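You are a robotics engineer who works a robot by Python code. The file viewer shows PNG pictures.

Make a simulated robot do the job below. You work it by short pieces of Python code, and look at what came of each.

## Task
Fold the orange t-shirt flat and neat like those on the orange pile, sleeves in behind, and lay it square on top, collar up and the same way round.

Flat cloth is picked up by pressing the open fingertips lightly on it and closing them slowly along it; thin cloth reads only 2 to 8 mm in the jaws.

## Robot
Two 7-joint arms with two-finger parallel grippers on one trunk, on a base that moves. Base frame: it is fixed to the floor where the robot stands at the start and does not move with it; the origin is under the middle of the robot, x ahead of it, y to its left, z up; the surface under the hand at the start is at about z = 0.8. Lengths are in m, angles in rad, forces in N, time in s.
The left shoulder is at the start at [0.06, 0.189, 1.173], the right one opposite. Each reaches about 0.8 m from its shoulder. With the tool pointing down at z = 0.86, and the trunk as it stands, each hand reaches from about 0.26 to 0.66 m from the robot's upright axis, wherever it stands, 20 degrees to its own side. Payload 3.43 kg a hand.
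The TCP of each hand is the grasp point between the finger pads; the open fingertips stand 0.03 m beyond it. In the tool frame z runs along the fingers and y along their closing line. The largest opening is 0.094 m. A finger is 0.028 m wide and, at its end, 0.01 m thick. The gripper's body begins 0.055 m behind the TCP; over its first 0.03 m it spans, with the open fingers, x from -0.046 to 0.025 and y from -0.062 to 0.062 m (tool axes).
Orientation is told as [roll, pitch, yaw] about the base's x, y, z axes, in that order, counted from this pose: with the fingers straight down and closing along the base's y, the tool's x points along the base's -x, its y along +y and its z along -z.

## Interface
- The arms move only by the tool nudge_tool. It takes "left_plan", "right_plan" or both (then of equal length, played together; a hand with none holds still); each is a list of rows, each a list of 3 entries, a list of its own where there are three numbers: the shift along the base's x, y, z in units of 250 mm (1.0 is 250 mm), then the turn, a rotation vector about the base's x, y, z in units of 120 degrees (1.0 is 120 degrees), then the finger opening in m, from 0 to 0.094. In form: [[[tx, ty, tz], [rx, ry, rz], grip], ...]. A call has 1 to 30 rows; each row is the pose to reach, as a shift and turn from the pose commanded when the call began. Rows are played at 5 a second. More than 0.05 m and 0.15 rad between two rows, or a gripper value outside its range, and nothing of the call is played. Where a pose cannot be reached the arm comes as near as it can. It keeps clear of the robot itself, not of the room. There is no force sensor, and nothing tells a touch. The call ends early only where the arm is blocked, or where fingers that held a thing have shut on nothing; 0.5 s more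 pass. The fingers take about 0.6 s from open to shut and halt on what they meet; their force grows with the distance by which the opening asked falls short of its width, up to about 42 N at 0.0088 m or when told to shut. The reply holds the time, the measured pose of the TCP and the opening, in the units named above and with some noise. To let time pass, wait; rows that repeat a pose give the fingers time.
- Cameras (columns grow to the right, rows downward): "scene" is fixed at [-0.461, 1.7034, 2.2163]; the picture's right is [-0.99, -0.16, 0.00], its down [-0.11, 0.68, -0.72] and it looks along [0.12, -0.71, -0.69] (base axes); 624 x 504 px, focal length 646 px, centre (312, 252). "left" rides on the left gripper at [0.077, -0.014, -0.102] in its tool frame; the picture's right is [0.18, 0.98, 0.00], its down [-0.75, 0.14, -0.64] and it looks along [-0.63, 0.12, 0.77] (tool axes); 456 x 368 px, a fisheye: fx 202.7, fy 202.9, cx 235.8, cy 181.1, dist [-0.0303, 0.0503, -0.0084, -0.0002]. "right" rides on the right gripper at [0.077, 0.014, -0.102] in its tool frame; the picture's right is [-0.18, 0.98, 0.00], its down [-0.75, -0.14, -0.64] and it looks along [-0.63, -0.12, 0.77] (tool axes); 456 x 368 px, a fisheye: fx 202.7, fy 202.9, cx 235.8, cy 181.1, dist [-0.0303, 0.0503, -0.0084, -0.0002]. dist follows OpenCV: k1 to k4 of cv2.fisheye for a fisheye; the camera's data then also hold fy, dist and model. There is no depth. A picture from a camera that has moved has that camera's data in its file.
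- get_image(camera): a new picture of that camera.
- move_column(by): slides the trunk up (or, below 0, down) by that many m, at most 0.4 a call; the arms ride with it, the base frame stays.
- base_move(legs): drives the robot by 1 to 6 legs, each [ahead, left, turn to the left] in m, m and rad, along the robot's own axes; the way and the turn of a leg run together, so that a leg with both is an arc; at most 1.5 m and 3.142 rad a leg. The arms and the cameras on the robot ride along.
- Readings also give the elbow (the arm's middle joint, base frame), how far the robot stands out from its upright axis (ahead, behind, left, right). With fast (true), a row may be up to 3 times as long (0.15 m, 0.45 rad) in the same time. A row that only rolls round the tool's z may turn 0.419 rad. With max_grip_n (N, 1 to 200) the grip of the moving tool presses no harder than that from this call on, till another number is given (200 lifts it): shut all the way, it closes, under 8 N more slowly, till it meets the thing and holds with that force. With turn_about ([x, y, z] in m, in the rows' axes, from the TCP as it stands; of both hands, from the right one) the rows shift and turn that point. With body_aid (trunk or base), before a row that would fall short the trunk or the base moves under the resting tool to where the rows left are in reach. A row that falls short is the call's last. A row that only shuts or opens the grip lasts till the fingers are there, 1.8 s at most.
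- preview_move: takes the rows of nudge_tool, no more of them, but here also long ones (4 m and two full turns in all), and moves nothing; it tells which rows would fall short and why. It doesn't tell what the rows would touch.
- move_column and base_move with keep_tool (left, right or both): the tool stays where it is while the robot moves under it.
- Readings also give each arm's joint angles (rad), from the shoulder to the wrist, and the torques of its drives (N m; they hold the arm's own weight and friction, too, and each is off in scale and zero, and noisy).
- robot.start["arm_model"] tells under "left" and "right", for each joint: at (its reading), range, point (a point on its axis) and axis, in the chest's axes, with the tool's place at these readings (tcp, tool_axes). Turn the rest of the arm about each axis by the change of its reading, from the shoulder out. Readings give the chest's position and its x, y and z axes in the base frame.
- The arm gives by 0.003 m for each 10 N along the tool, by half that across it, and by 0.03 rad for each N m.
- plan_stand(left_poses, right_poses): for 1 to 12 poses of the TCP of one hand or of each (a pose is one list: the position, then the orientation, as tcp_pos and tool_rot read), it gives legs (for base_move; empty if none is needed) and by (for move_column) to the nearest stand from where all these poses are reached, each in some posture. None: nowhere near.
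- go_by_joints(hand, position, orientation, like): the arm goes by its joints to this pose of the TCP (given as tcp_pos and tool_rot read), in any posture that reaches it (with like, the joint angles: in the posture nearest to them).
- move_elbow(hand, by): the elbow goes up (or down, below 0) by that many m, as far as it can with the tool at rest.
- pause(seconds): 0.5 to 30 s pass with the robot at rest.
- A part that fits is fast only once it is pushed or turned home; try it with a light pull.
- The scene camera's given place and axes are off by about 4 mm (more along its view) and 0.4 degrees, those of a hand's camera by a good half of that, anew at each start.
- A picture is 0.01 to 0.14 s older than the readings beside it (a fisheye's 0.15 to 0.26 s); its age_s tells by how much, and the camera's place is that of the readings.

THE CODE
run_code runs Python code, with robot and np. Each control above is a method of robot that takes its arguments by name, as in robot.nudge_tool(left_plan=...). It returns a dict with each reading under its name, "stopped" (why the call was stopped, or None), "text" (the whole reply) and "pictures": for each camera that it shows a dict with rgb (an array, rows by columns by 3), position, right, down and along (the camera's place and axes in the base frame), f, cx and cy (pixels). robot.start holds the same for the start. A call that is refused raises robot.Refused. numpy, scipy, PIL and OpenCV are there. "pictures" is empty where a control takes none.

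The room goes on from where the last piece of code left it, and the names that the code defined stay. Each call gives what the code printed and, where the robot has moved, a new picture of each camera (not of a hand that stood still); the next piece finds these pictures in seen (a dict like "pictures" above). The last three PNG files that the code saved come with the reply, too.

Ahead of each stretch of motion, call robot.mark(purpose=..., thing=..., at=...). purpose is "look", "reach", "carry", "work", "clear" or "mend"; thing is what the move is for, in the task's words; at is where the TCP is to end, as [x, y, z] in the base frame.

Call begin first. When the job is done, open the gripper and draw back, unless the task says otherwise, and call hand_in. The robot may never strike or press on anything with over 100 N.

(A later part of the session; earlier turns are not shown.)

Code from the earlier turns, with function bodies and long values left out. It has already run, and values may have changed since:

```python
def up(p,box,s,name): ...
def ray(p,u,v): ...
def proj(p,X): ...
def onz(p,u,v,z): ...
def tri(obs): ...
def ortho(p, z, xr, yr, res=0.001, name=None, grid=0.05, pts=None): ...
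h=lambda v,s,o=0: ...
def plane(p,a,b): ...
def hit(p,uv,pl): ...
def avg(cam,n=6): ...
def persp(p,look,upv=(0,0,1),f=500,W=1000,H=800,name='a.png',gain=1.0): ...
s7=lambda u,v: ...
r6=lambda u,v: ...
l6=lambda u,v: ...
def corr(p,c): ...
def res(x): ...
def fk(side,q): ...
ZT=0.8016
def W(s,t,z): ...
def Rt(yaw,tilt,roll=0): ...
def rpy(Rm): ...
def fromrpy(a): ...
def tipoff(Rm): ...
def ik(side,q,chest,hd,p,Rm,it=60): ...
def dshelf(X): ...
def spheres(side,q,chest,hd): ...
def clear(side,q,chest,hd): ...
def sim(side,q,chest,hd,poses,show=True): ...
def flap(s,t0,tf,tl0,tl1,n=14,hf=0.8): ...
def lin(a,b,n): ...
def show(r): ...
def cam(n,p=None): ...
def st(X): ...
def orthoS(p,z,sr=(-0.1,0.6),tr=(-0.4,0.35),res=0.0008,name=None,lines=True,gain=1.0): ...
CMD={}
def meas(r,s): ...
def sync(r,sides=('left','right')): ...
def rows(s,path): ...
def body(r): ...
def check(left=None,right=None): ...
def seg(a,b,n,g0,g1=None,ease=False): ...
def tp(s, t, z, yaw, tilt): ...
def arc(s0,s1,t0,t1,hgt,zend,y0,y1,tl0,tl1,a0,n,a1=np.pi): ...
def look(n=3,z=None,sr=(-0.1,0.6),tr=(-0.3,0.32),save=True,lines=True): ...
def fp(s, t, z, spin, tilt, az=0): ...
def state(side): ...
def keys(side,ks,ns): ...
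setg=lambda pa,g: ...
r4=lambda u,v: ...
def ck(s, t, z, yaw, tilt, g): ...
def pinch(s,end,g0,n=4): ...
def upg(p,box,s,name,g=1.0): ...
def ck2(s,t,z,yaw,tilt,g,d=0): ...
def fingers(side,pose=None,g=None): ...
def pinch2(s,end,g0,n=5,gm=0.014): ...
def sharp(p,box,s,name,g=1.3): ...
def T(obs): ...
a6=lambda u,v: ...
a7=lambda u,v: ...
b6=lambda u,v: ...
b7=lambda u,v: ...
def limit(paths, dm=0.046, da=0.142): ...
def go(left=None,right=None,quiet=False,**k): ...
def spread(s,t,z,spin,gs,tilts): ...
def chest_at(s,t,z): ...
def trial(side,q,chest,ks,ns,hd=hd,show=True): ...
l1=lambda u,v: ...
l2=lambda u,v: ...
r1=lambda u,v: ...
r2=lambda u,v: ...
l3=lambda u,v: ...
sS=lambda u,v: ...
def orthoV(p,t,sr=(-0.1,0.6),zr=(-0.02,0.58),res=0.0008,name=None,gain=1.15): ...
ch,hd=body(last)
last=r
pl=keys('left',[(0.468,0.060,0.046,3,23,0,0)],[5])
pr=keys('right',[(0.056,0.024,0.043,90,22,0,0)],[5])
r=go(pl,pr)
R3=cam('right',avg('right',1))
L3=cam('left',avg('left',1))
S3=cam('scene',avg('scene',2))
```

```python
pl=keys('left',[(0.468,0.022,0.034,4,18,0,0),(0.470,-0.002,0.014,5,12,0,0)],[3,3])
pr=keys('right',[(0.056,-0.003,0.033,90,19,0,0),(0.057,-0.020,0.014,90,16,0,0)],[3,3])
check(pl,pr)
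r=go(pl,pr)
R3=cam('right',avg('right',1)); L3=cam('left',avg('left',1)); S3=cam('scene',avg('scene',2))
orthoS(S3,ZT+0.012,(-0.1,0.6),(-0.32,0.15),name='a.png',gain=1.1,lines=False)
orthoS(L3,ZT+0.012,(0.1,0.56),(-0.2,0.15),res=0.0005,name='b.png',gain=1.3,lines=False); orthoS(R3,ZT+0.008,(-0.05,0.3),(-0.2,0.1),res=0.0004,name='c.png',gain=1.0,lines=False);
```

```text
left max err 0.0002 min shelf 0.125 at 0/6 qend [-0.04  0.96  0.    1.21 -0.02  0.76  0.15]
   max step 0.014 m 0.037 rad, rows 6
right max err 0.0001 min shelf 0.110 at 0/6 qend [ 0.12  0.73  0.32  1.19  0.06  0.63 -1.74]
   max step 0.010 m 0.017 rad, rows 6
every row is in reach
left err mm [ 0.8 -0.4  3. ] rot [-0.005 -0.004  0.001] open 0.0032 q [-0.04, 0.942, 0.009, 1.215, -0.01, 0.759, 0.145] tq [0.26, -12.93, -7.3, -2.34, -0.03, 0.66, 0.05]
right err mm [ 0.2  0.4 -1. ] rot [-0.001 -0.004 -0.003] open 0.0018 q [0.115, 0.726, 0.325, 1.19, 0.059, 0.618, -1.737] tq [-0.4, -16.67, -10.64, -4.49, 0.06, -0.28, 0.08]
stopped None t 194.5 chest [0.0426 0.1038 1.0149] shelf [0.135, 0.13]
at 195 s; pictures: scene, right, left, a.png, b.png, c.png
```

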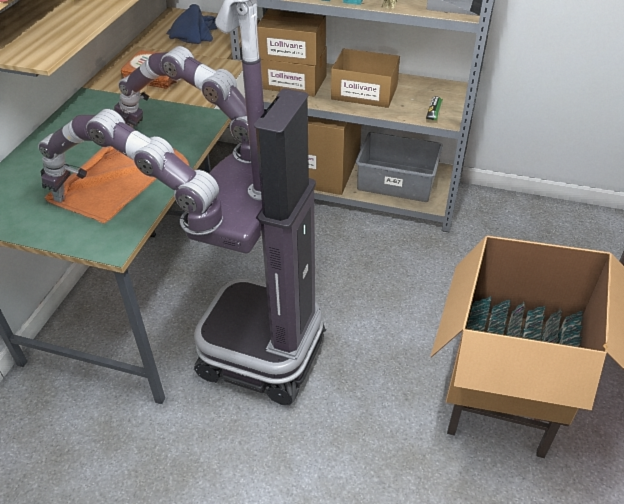

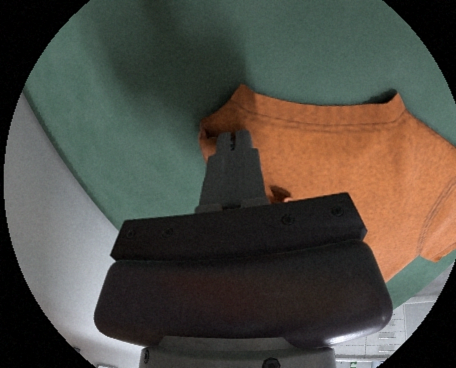

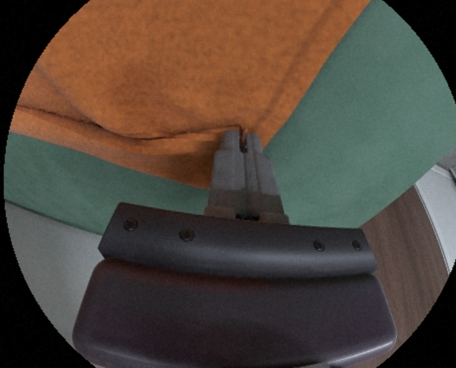

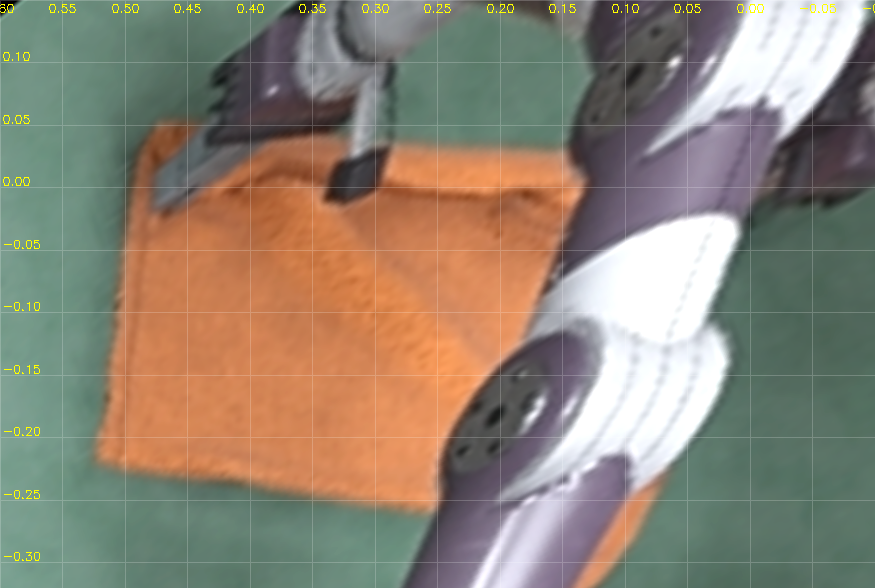

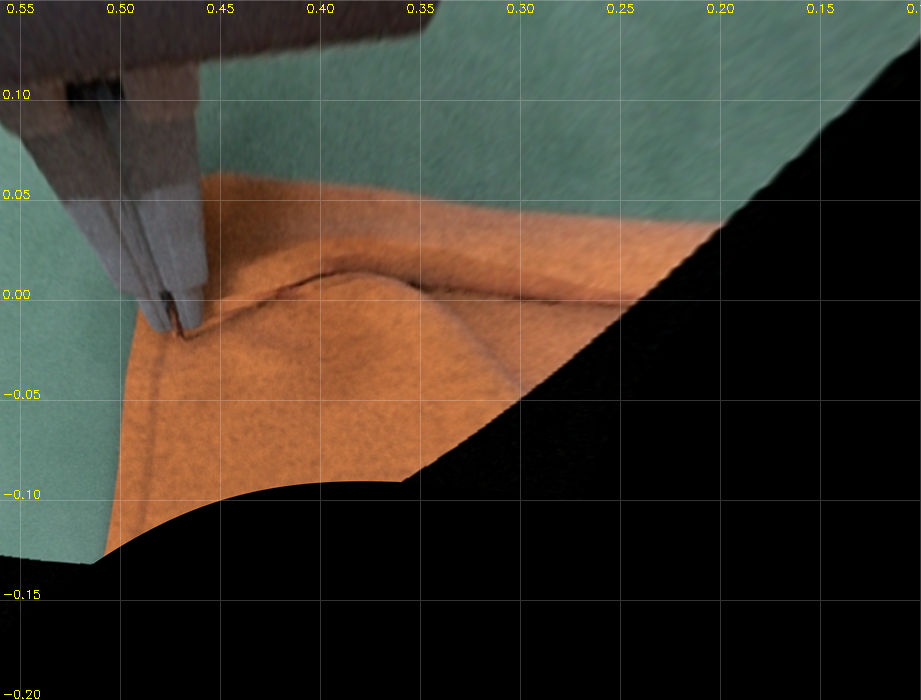

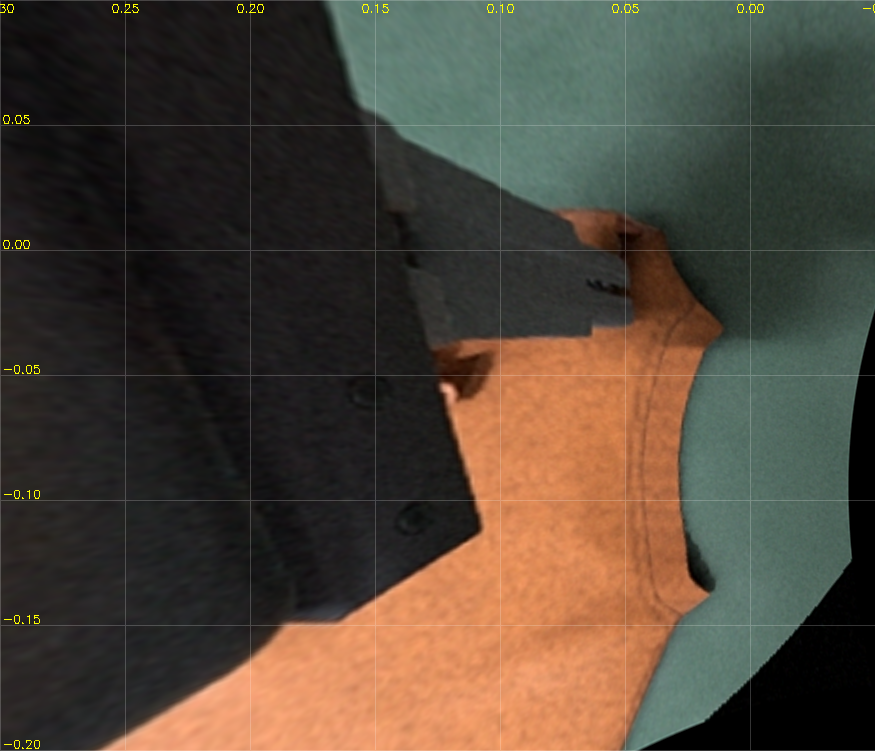

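```python
pl=keys('left',[(0.481,-0.006,0.020,5,12,0,0)],[3])
pr=keys('right',[(0.053,-0.024,0.015,90,16,0,0)],[3])
r=go(pl,pr)
R3=cam('right',avg('right',1)); L3=cam('left',avg('left',1)); S3=cam('scene',avg('scene',2))
sharp(S3,(35,135,165,230),8,'a.png',1.0)
orthoS(L3,ZT+0.018,(0.1,0.56),(-0.2,0.15),res=0.0005,name='b.png',gain=1.3,lines=False); orthoS(R3,ZT+0.008,(-0.05,0.3),(-0.2,0.1),res=0.0004,name='c.png',gain=1.0,lines=False);
```

```text
left err mm [-0.3 -0.2  0.4] rot [-0.002  0.001  0.   ] open 0.0032 q [-0.019, 0.916, 0.017, 1.241, -0.005, 0.756, 0.12] tq [0.4, -15.71, -10.19, -4.72, -0.13, -0.15, 0.1]
right err mm [ 1.   0.4 -0.7] rot [ 0.001 -0.004 -0.003] open 0.0018 q [0.124, 0.712, 0.33, 1.204, 0.066, 0.613, -1.751] tq [-0.12, -15.85, -11.01, -4.9, -0.04, -0.19, 0.08]
stopped None t 196.3 chest [0.0428 0.1039 1.0148] shelf [0.139, 0.13]
at 197 s; pictures: scene, right, left, a.png, b.png, c.png
```

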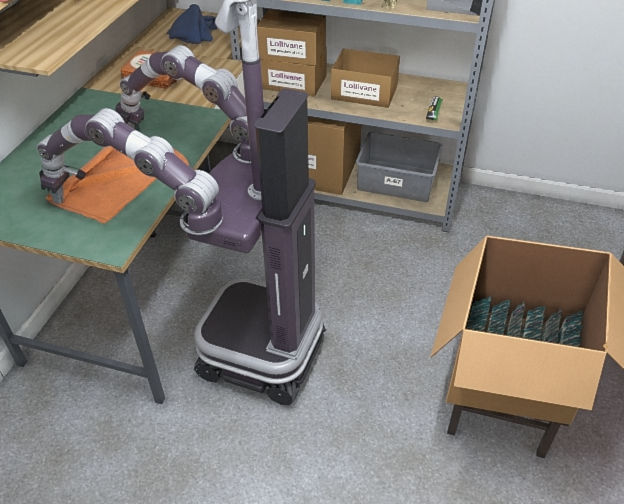

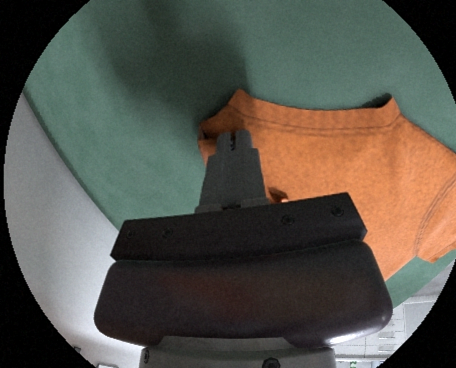

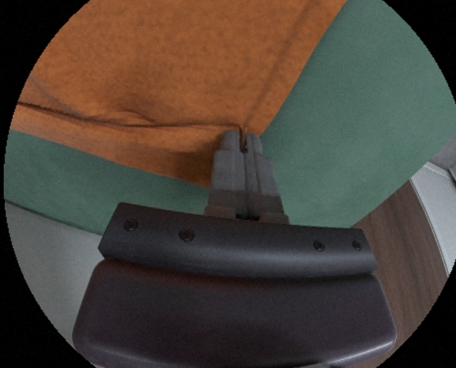

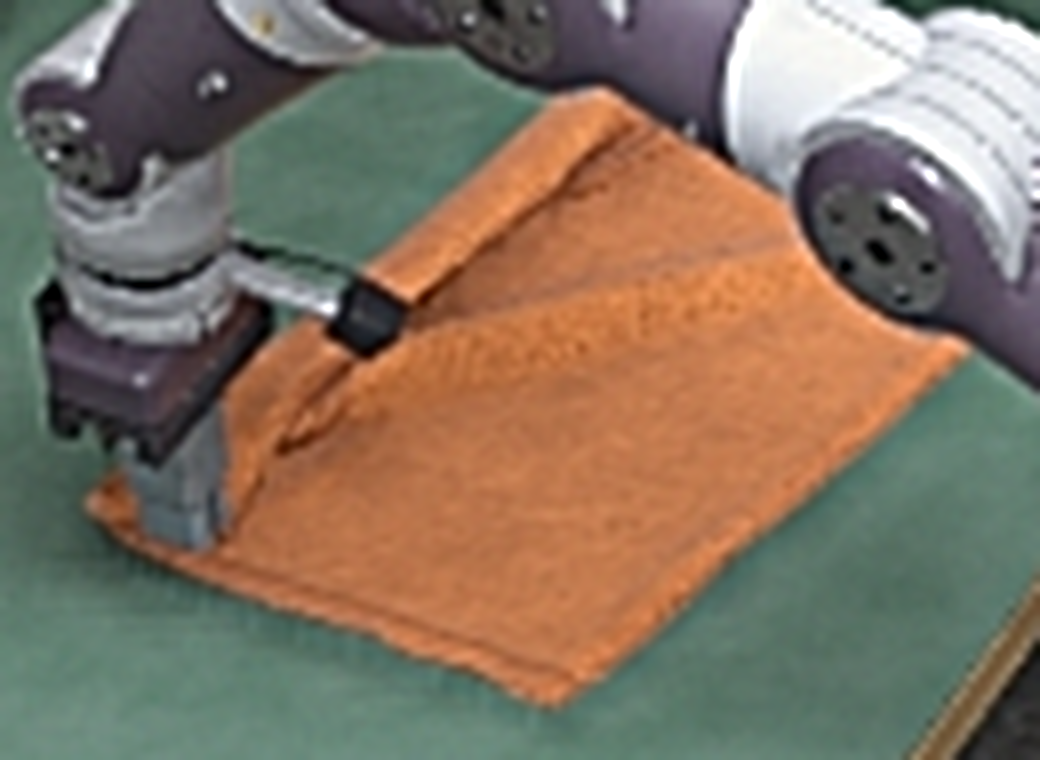

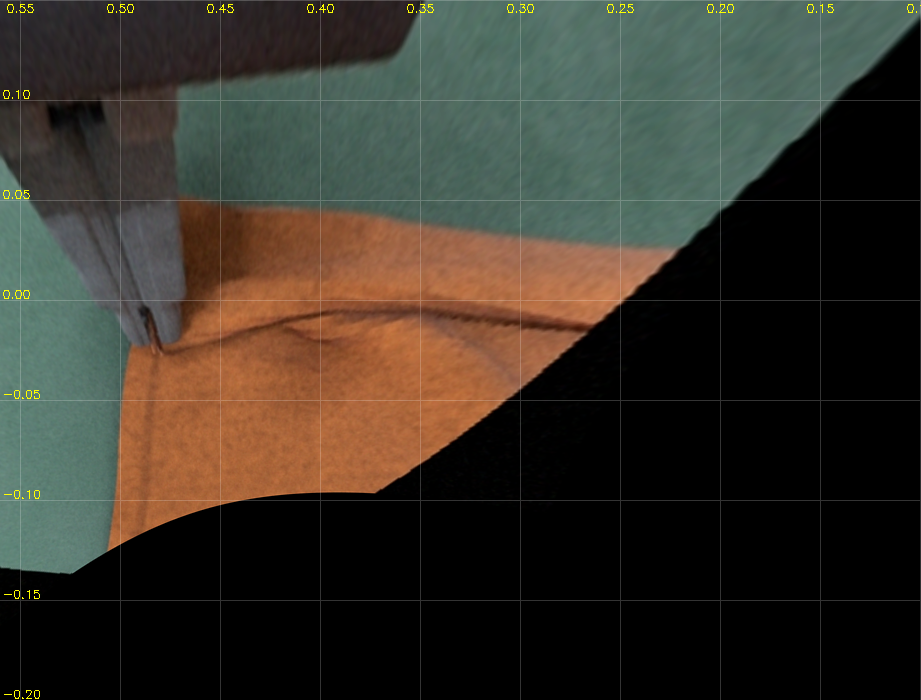

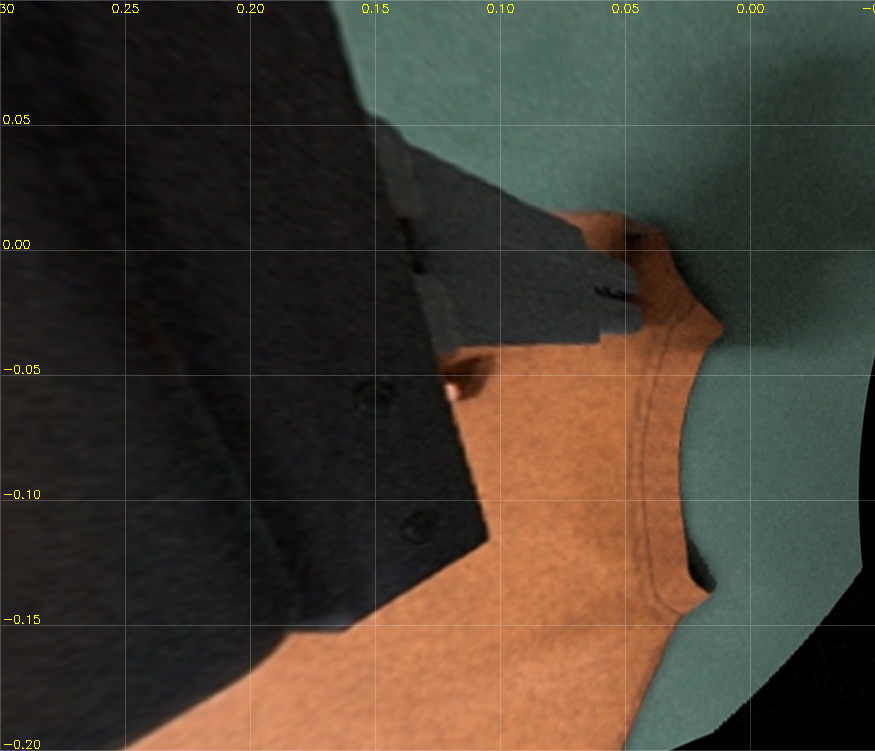

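```python
pl=keys('left',[(0.487,-0.006,0.021,5,12,0,0.016),(0.496,-0.006,0.027,5,12,0,0.036),(0.498,-0.012,0.06,5,12,0,0.04),(0.495,-0.10,0.12,0,8,0,0.045)],[1,2,2,4])
pr=keys('right',[(0.053,-0.030,0.018,90,16,0,0.016),(0.053,-0.039,0.027,90,16,0,0.036),(0.053,-0.046,0.06,90,15,0,0.04),(0.09,-0.15,0.13,86,8,0,0.045)],[1,2,2,4])
check(pl,pr)
robot.mark(purpose='clear',thing='orange t-shirt far side',at=pr[-1][0].tolist())
r=go(pl,pr)
R3=cam('right',avg('right',4)); L3=cam('left',avg('left',4)); S3=cam('scene',avg('scene',4))
sharp(S3,(35,125,185,230),7,'a.png',1.0)
orthoS(L3,ZT+0.008,(0.1,0.56),(-0.3,0.15),res=0.0005,name='b.png',gain=1.3,lines=False); orthoS(R3,ZT+0.008,(-0.05,0.35),(-0.38,0.1),res=0.0005,name='c.png',gain=1.0,lines=False);
```

```text
left max err 0.0002 min shelf 0.117 at 7/9 qend [ 0.01  0.53  0.02  1.58 -0.    0.87  0.  ]
   max step 0.035 m 0.044 rad, rows 9
right max err 0.0001 min shelf 0.090 at 6/9 qend [ 0.06  0.23  0.34  1.59  0.01  0.84 -1.58]
   max step 0.044 m 0.050 rad, rows 9
every row is in reach
left err mm [-0. -0. -0.] rot [-0.    -0.001  0.003] open 0.0432 q [0.005, 0.515, 0.04, 1.576, 0.0, 0.867, 0.007] tq [0.08, -12.98, -8.94, -4.58, 0.03, -0.13, 0.03]
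right err mm [ 0.9  0.1 -1. ] rot [0.    0.003 0.001] open 0.046 q [0.063, 0.23, 0.339, 1.587, 0.012, 0.848, -1.583] tq [-0.18, -11.81, -9.5, -4.62, 0.07, -0.12, 0.09]
stopped None t 199.6 chest [0.0421 0.1045 1.015 ] shelf [0.119, 0.11]
at 200 s; pictures: scene, right, left, a.png, b.png, c.png
```

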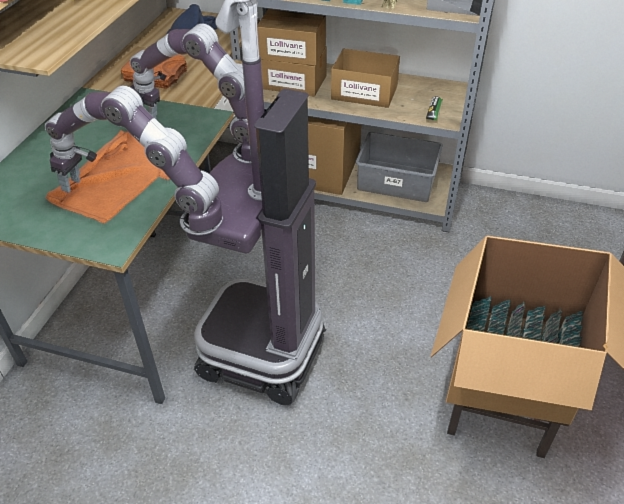

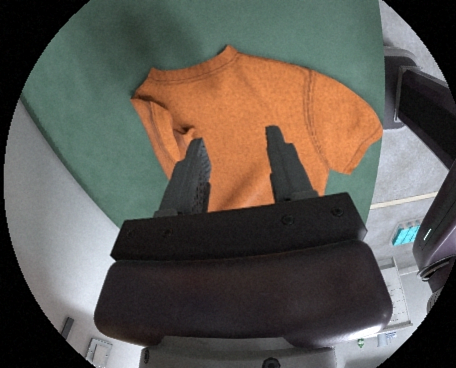

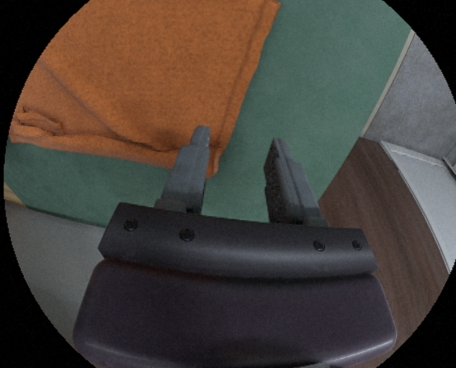

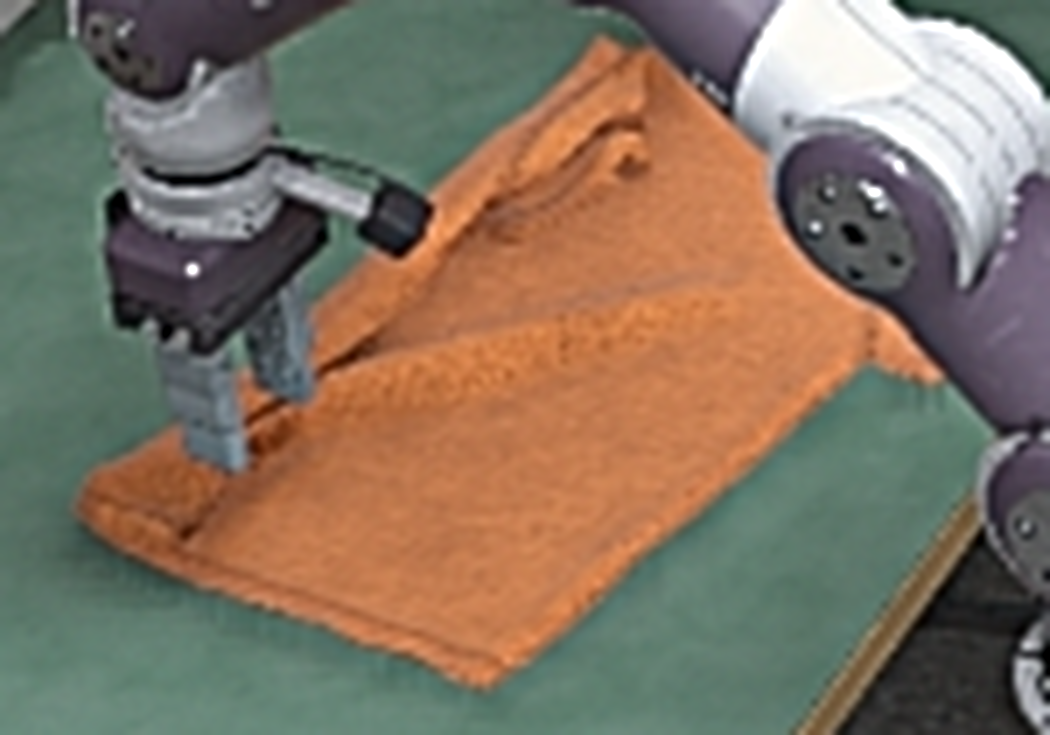

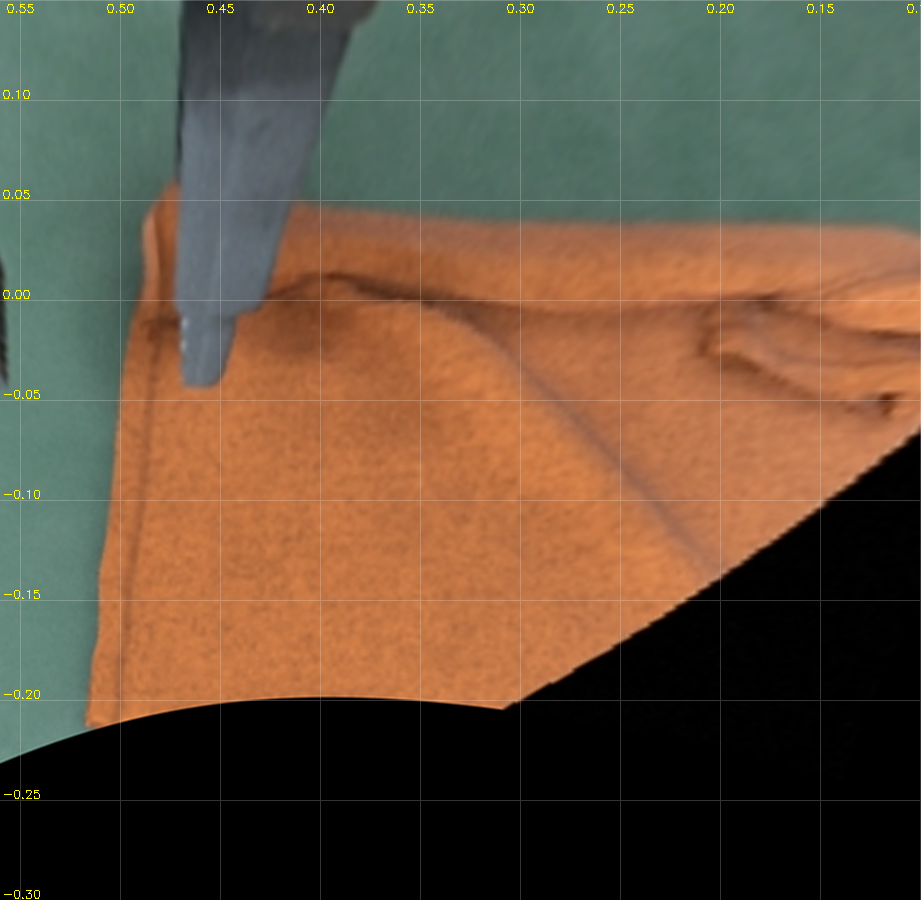

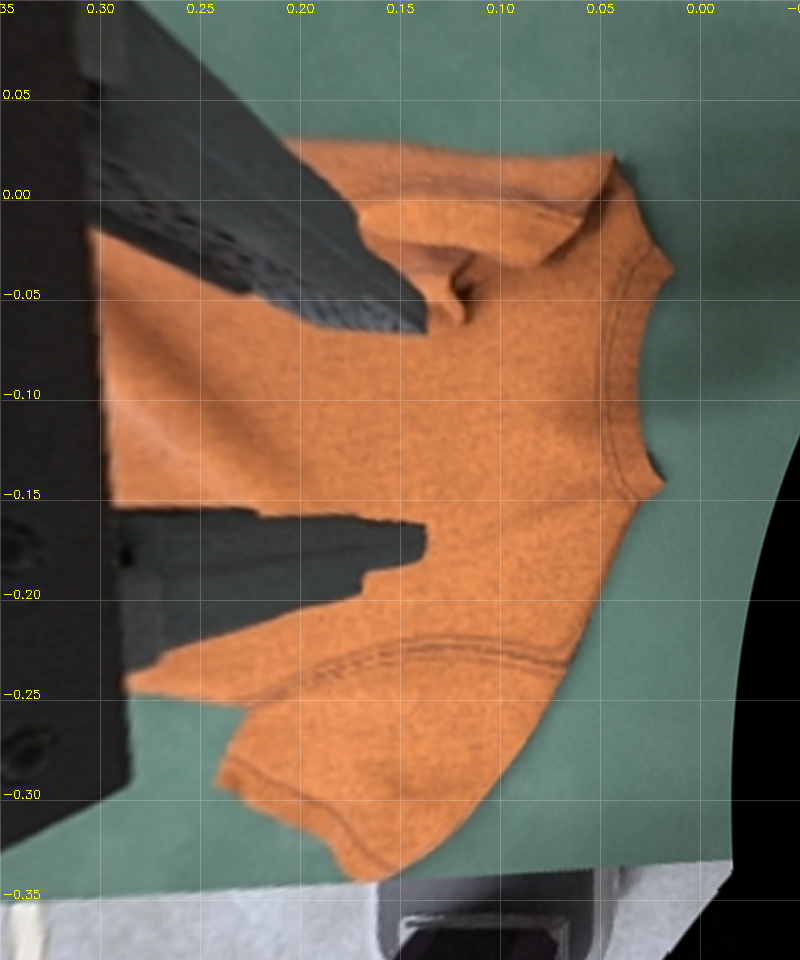

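```python
pl=keys('left',[(0.497,-0.19,0.075,-65,3,0,0.04),(0.497,-0.211,0.03,-97,0.6,0,0.038)],[6,4])
pr=keys('right',[(0.175,-0.28,0.08,78,3,0,0.044),(0.200,-0.313,0.028,72,0.6,0,0.044)],[6,4])
check(pl,pr)
robot.mark(purpose='reach',thing='orange t-shirt near sleeve and hem corner',at=fp(0.2,-0.313,0,72,0)[0].tolist())
r=go(pl,pr)
R4=cam('right',avg('right',4)); L4=cam('left',avg('left',4))
orthoS(L4,ZT+0.008,(0.42,0.56),(-0.28,-0.12),res=0.0002,name='b.png',gain=1.3,lines=False); orthoS(R4,ZT+0.002,(0.05,0.28),(-0.38,-0.2),res=0.00025,name='c.png',gain=1.0,lines=False);
print(fingers('left'),fingers('right'))
```

```text
left max err 0.0000 min shelf 0.130 at 0/10 qend [ 0.01  0.39  0.22  1.94 -0.    0.58 -1.69]
   max step 0.020 m 0.214 rad, rows 10
right max err 0.0000 min shelf 0.134 at 0/10 qend [-0.31 -0.01  0.6   2.06 -0.01  0.48 -0.95]
   max step 0.034 m 0.029 rad, rows 10
every row is in reach
left err mm [ 0.2  0.4 -0.7] rot [-0.003  0.     0.001] open 0.0372 q [0.012, 0.377, 0.246, 1.922, 0.003, 0.585, -1.696] tq [0.57, -11.01, -8.17, -3.66, 0.08, 0.02, 0.01]
right err mm [ 0.   0.6 -0.8] rot [-0.004 -0.    -0.003] open 0.046 q [-0.314, -0.01, 0.6, 2.061, -0.016, 0.48, -0.935] tq [0.31, -7.48, -8.05, -3.19, 0.14, 0.11, 0.07]
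stopped None t 202.8 chest [0.0415 0.1049 1.0149] shelf [0.213, 0.269]
[[0.4947, -0.1921, 0.0302], [0.4993, -0.2299, 0.0298]] [[0.2068, -0.3339, 0.0278], [0.1932, -0.2921, 0.0282]]
at 203 s; pictures: scene, right, left, b.png, c.png
```

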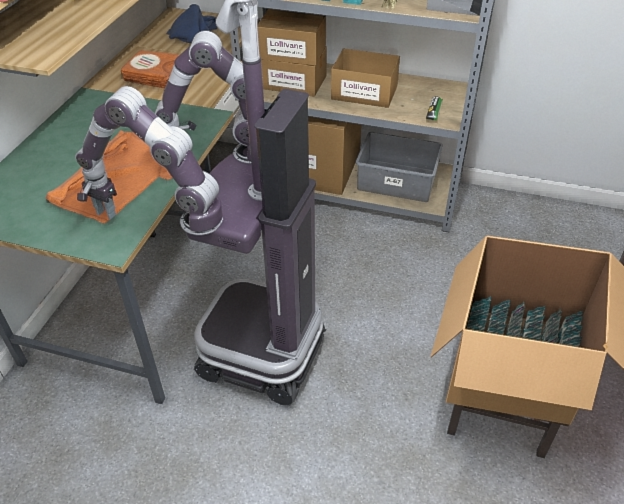

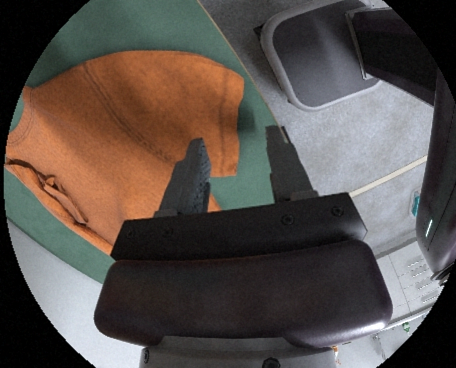

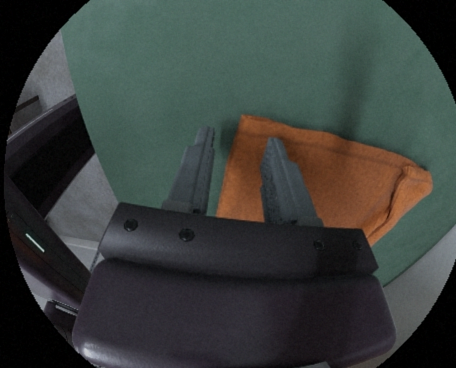

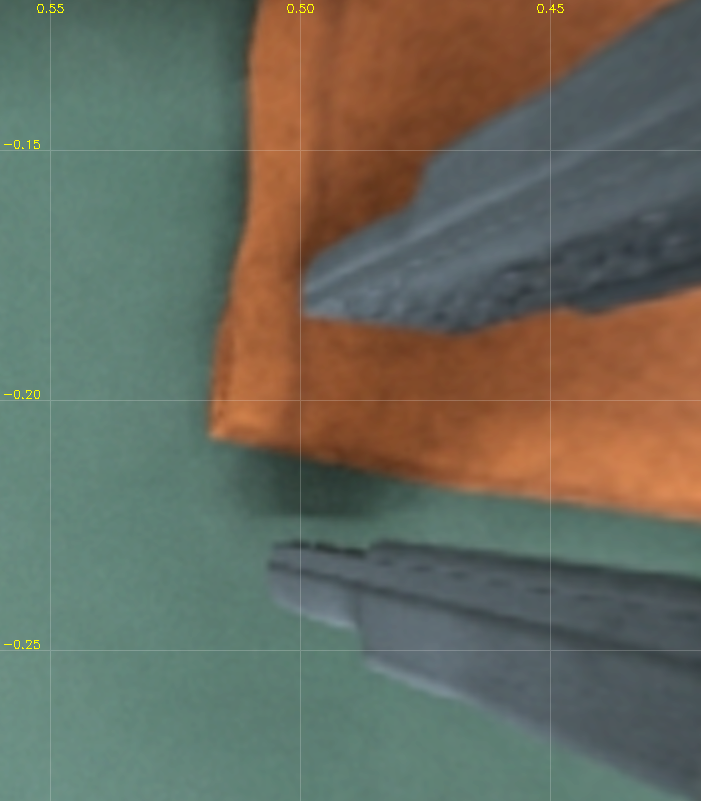

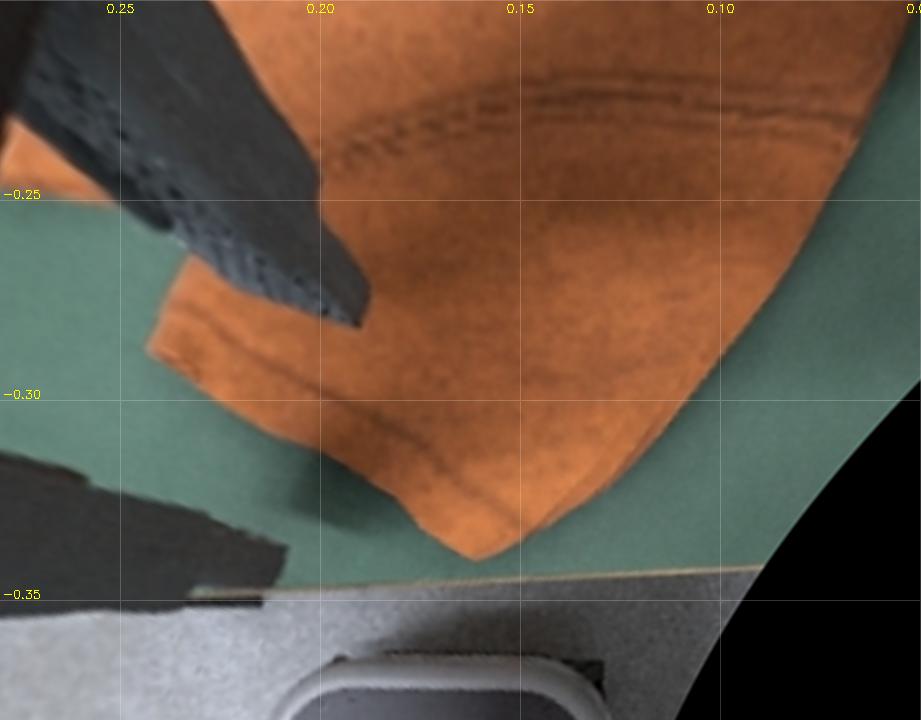

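```python
pl=keys('left',[(0.499,-0.207,0.012,-99,0.6,0,0.035),(0.499,-0.207,0.004,-99,0.6,0,0.035)],[2,2])
pr=keys('right',[(0.188,-0.313,0.008,63,0.6,0,0.035),(0.187,-0.313,-0.002,62,0.6,0,0.035)],[2,2])
r=go(pl,pr)
R4=cam('right',avg('right',2)); L4=cam('left',avg('left',2))
upg(L4,(140,60,340,220),4,'b.png',1.4); upg(R4,(140,40,340,220),4,'c.png',1.1)
```

```text
left err mm [0.3 0.  1.1] rot [-0.002 -0.005  0.001] open 0.0343 q [0.016, 0.433, 0.276, 1.901, 0.002, 0.517, -1.735] tq [0.04, -9.88, -6.65, -2.17, 0.0, 0.03, 0.07]
right err mm [0.2 1.  1.3] rot [-0.004 -0.005  0.001] open 0.0348 q [-0.269, 0.04, 0.658, 2.053, -0.019, 0.375, -0.806] tq [0.22, -7.2, -6.52, -1.72, 0.0, 0.02, 0.06]
stopped None t 204.0 chest [0.0407 0.1051 1.0151] shelf [0.22, 0.28]
at 204 s; pictures: scene, right, left, b.png, c.png
```

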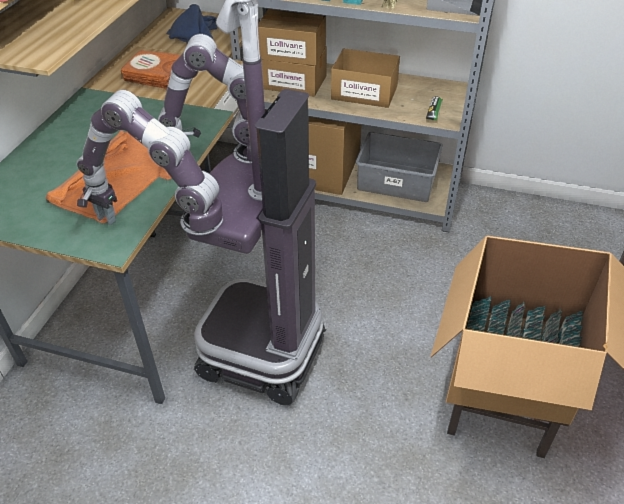

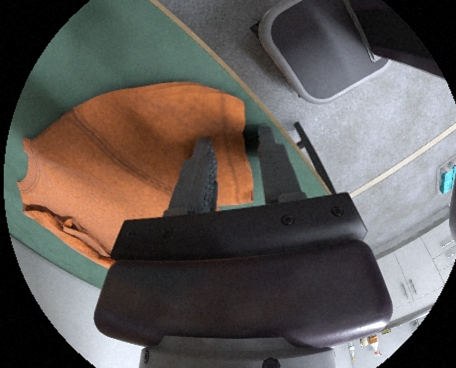

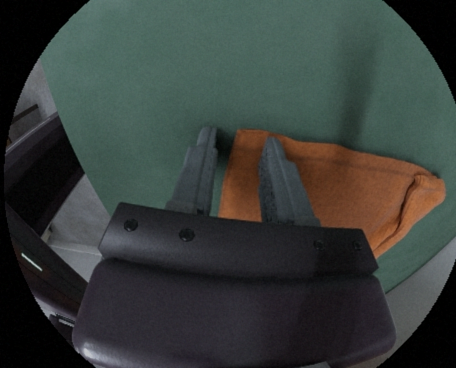

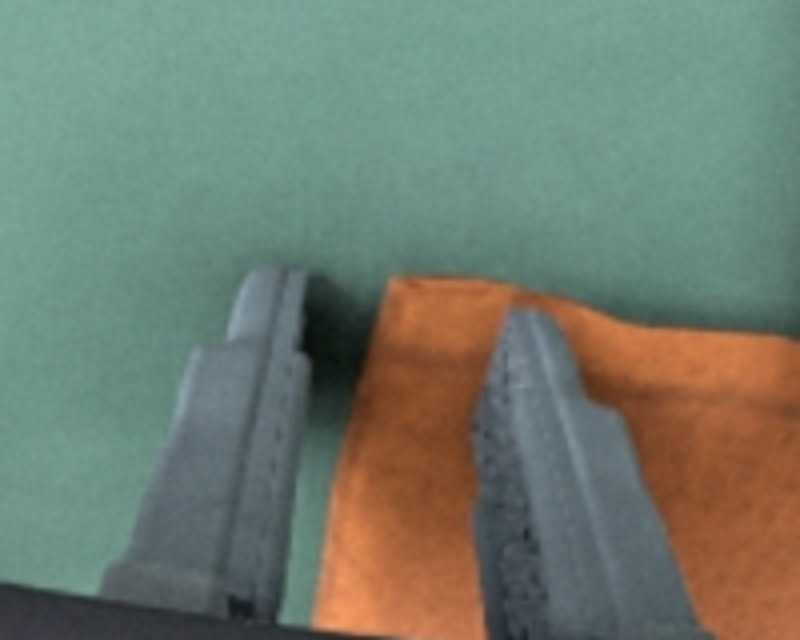

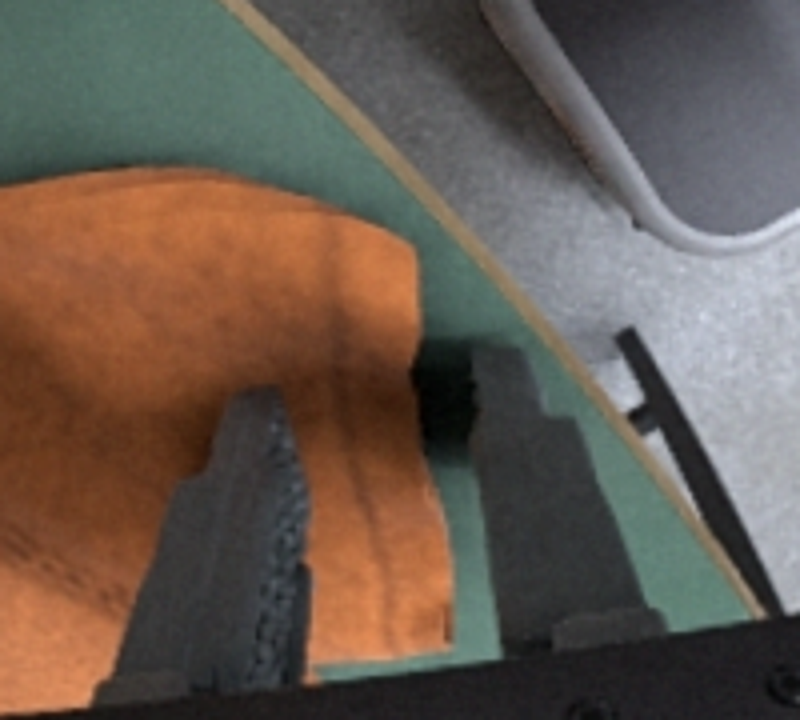

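```python
pl=pinch2('left',fp(0.4967,-0.192,0.004,-99,0.6,0),0.035,3); pr=pinch2('right',fp(0.180,-0.2997,-0.002,62,0.6,0),0.035,3)
pl+=[pl[-1]]*2; pr+=[pr[-1]]*2
r=go(pl,pr)
if r['right_opening']>0.001:
    pr=keys('right',[(0.180,-0.282,0.032,72,1,0,0),(0.180,-0.24,0.058,90,1,0,0),(0.180,-0.198,0.040,108,1,0,0),(0.180,-0.173,0.014,116,1,0,0)],[3,3,3,2])
    pl=keys('left',[(0.4967,-0.191,0.008,-99,0.6,0,0)],[11])
    robot.mark(purpose='work',thing='orange t-shirt near sleeve',at=pr[-1][0].tolist())
    r=go(pl,pr)
R4=cam('right',avg('right',2)); L4=cam('left',avg('left',1))
upg(L4,(140,60,340,220),4,'b.png',1.4); orthoS(R4,ZT+0.008,(-0.02,0.33),(-0.33,0.05),res=0.0004,name='c.png',gain=1.0,lines=False);
```

```text
left err mm [-1.5  1.1  1.7] rot [-0.     0.004 -0.001] open 0.002 q [0.01, 0.473, 0.257, 1.841, 0.0, 0.564, -1.73] tq [-0.58, -9.86, -7.63, -3.72, 0.16, -0.73, 0.1]
right err mm [-0.7  2.3  1.8] rot [ 0.001  0.001 -0.001] open 0.0025 q [-0.232, 0.073, 0.644, 2.012, -0.002, 0.403, -0.857] tq [0.44, -7.21, -7.2, -3.03, -0.25, -0.48, 0.12]
stopped None t 205.3 chest [0.0402 0.1056 1.0149] shelf [0.21, 0.269]
left err mm [-0.1  0.5  0. ] rot [-0.001  0.001 -0.003] open 0.0018 q [0.01, 0.468, 0.255, 1.841, 0.003, 0.565, -1.735] tq [0.01, -10.76, -7.97, -3.43, 0.08, 0.05, 0.06]
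right err mm [ 0.3  0.7 -0.2] rot [0.004 0.001 0.   ] open 0.0025 q [-0.161, 0.401, 0.468, 1.583, 0.002, 0.674, -1.876] tq [0.2, -12.51, -9.93, -4.11, 0.08, 0.1, 0.0]
stopped None t 208.2 chest [0.0419 0.1046 1.0149] shelf [0.207, 0.17]
at 208 s; pictures: scene, right, left, b.png, c.png
```

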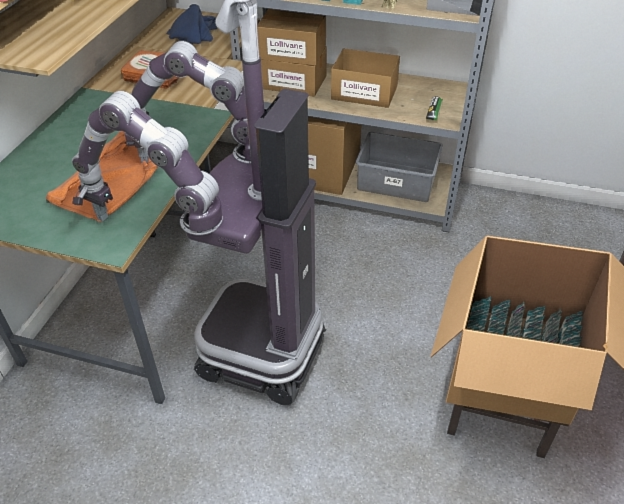

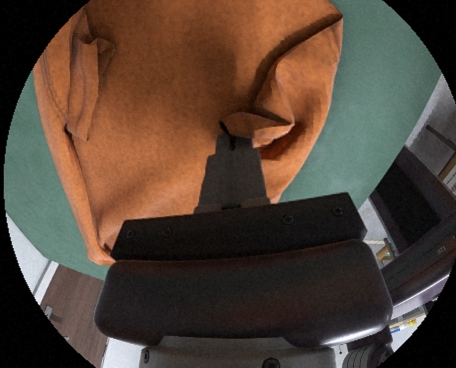

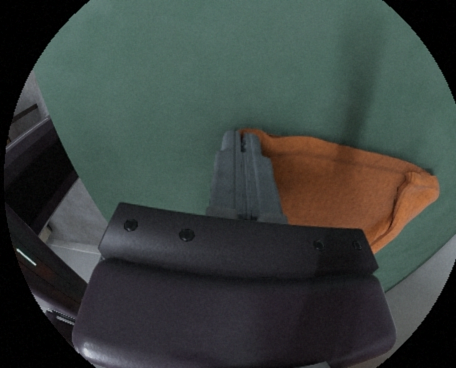

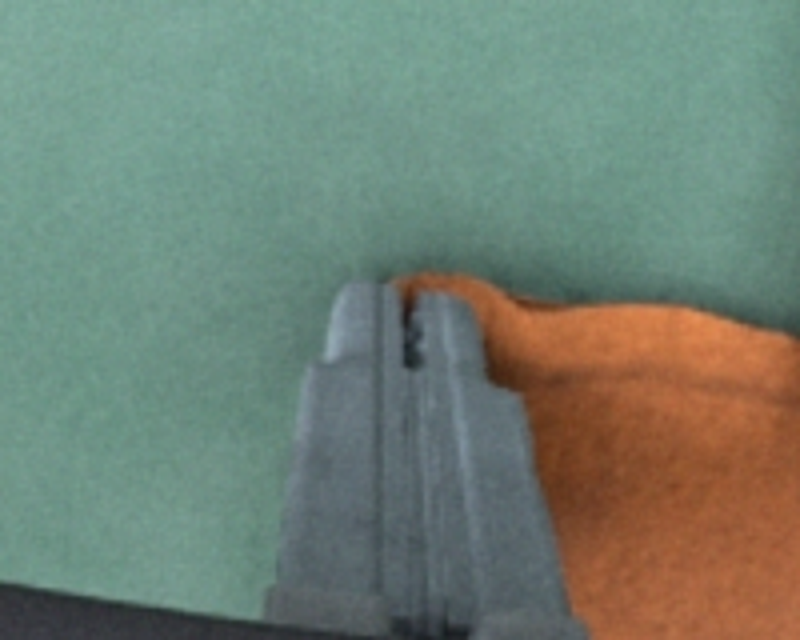

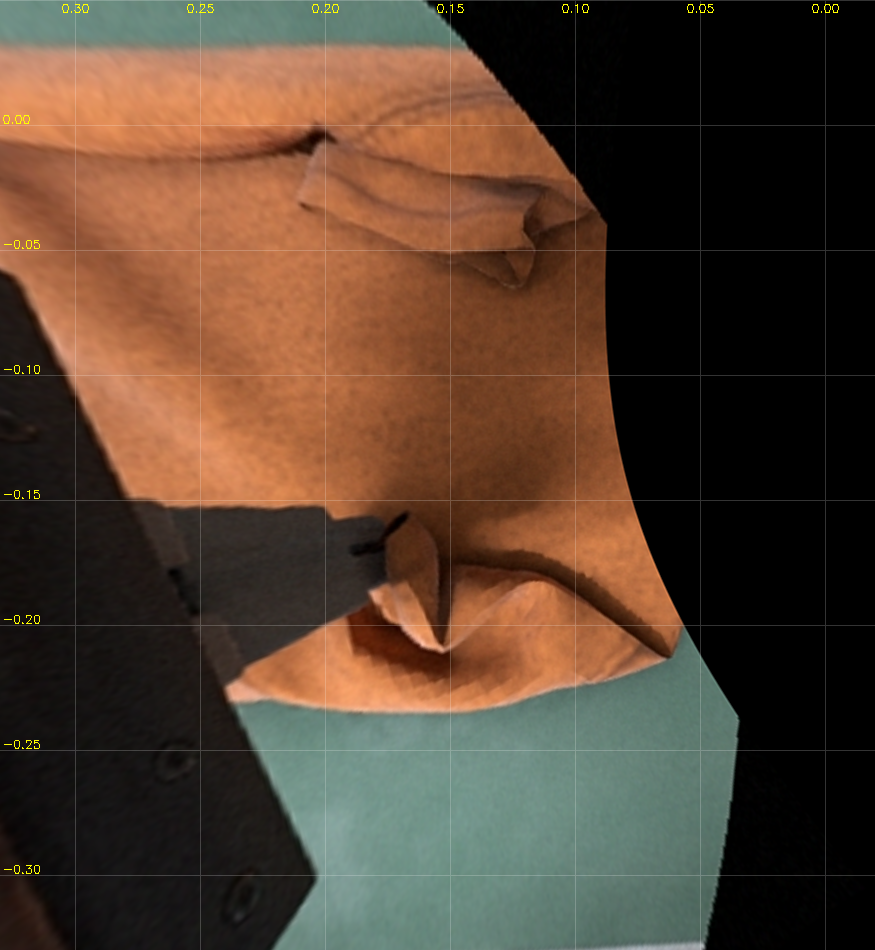

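```python
pl=keys('left',[(0.495,-0.172,0.040,-98,0.6,0,0),(0.492,-0.138,0.054,-97,0.6,0,0),(0.490,-0.105,0.038,-95,1,0,0),(0.489,-0.088,0.024,-94,1,0,0)],[3,3,3,2])
pr=keys('right',[(0.178,-0.155,0.034,116,1,0,0),(0.174,-0.12,0.044,115,1,0,0),(0.170,-0.085,0.038,114,2,0,0),(0.168,-0.066,0.028,113,3,0,0)],[3,3,3,2])
check(pl,pr)
robot.mark(purpose='work',thing='orange t-shirt near side',at=pr[-1][0].tolist())
r=go(pl,pr)
R4=cam('right',avg('right',2)); L4=cam('left',avg('left',2)); S3=cam('scene',avg('scene',2))
orthoS(S3,ZT+0.008,(-0.1,0.6),(-0.32,0.15),name='a.png',gain=1.1,lines=False)
orthoS(L4,ZT+0.012,(0.2,0.56),(-0.25,0.1),res=0.0004,name='b.png',gain=1.4,lines=False); orthoS(R4,ZT+0.008,(-0.02,0.33),(-0.28,0.08),res=0.0004,name='c.png',gain=1.0,lines=False);
```

```text
left max err 0.0000 min shelf 0.149 at 9/11 qend [-0.01  0.76  0.1   1.41 -0.    0.86 -1.62]
   max step 0.014 m 0.013 rad, rows 11
right max err 0.0002 min shelf 0.107 at 9/11 qend [-0.11  0.73  0.28  1.16 -0.01  0.92 -1.87]
   max step 0.013 m 0.013 rad, rows 11
every row is in reach
left err mm [ 0.7 -0.8 -0.3] rot [-0.    -0.004 -0.002] open 0.0018 q [-0.009, 0.745, 0.11, 1.415, -0.002, 0.846, -1.621] tq [0.17, -14.96, -9.2, -4.0, 0.01, -0.07, 0.07]
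right err mm [ 0.4  1.  -0.7] rot [-0.002 -0.001 -0.003] open 0.0025 q [-0.11, 0.719, 0.286, 1.171, -0.009, 0.911, -1.864] tq [-0.47, -16.78, -10.53, -4.52, -0.05, -0.11, 0.09]
stopped None t 211.0 chest [0.0429 0.1047 1.0148] shelf [0.149, 0.108]
at 211 s; pictures: scene, right, left, a.png, b.png, c.png
```

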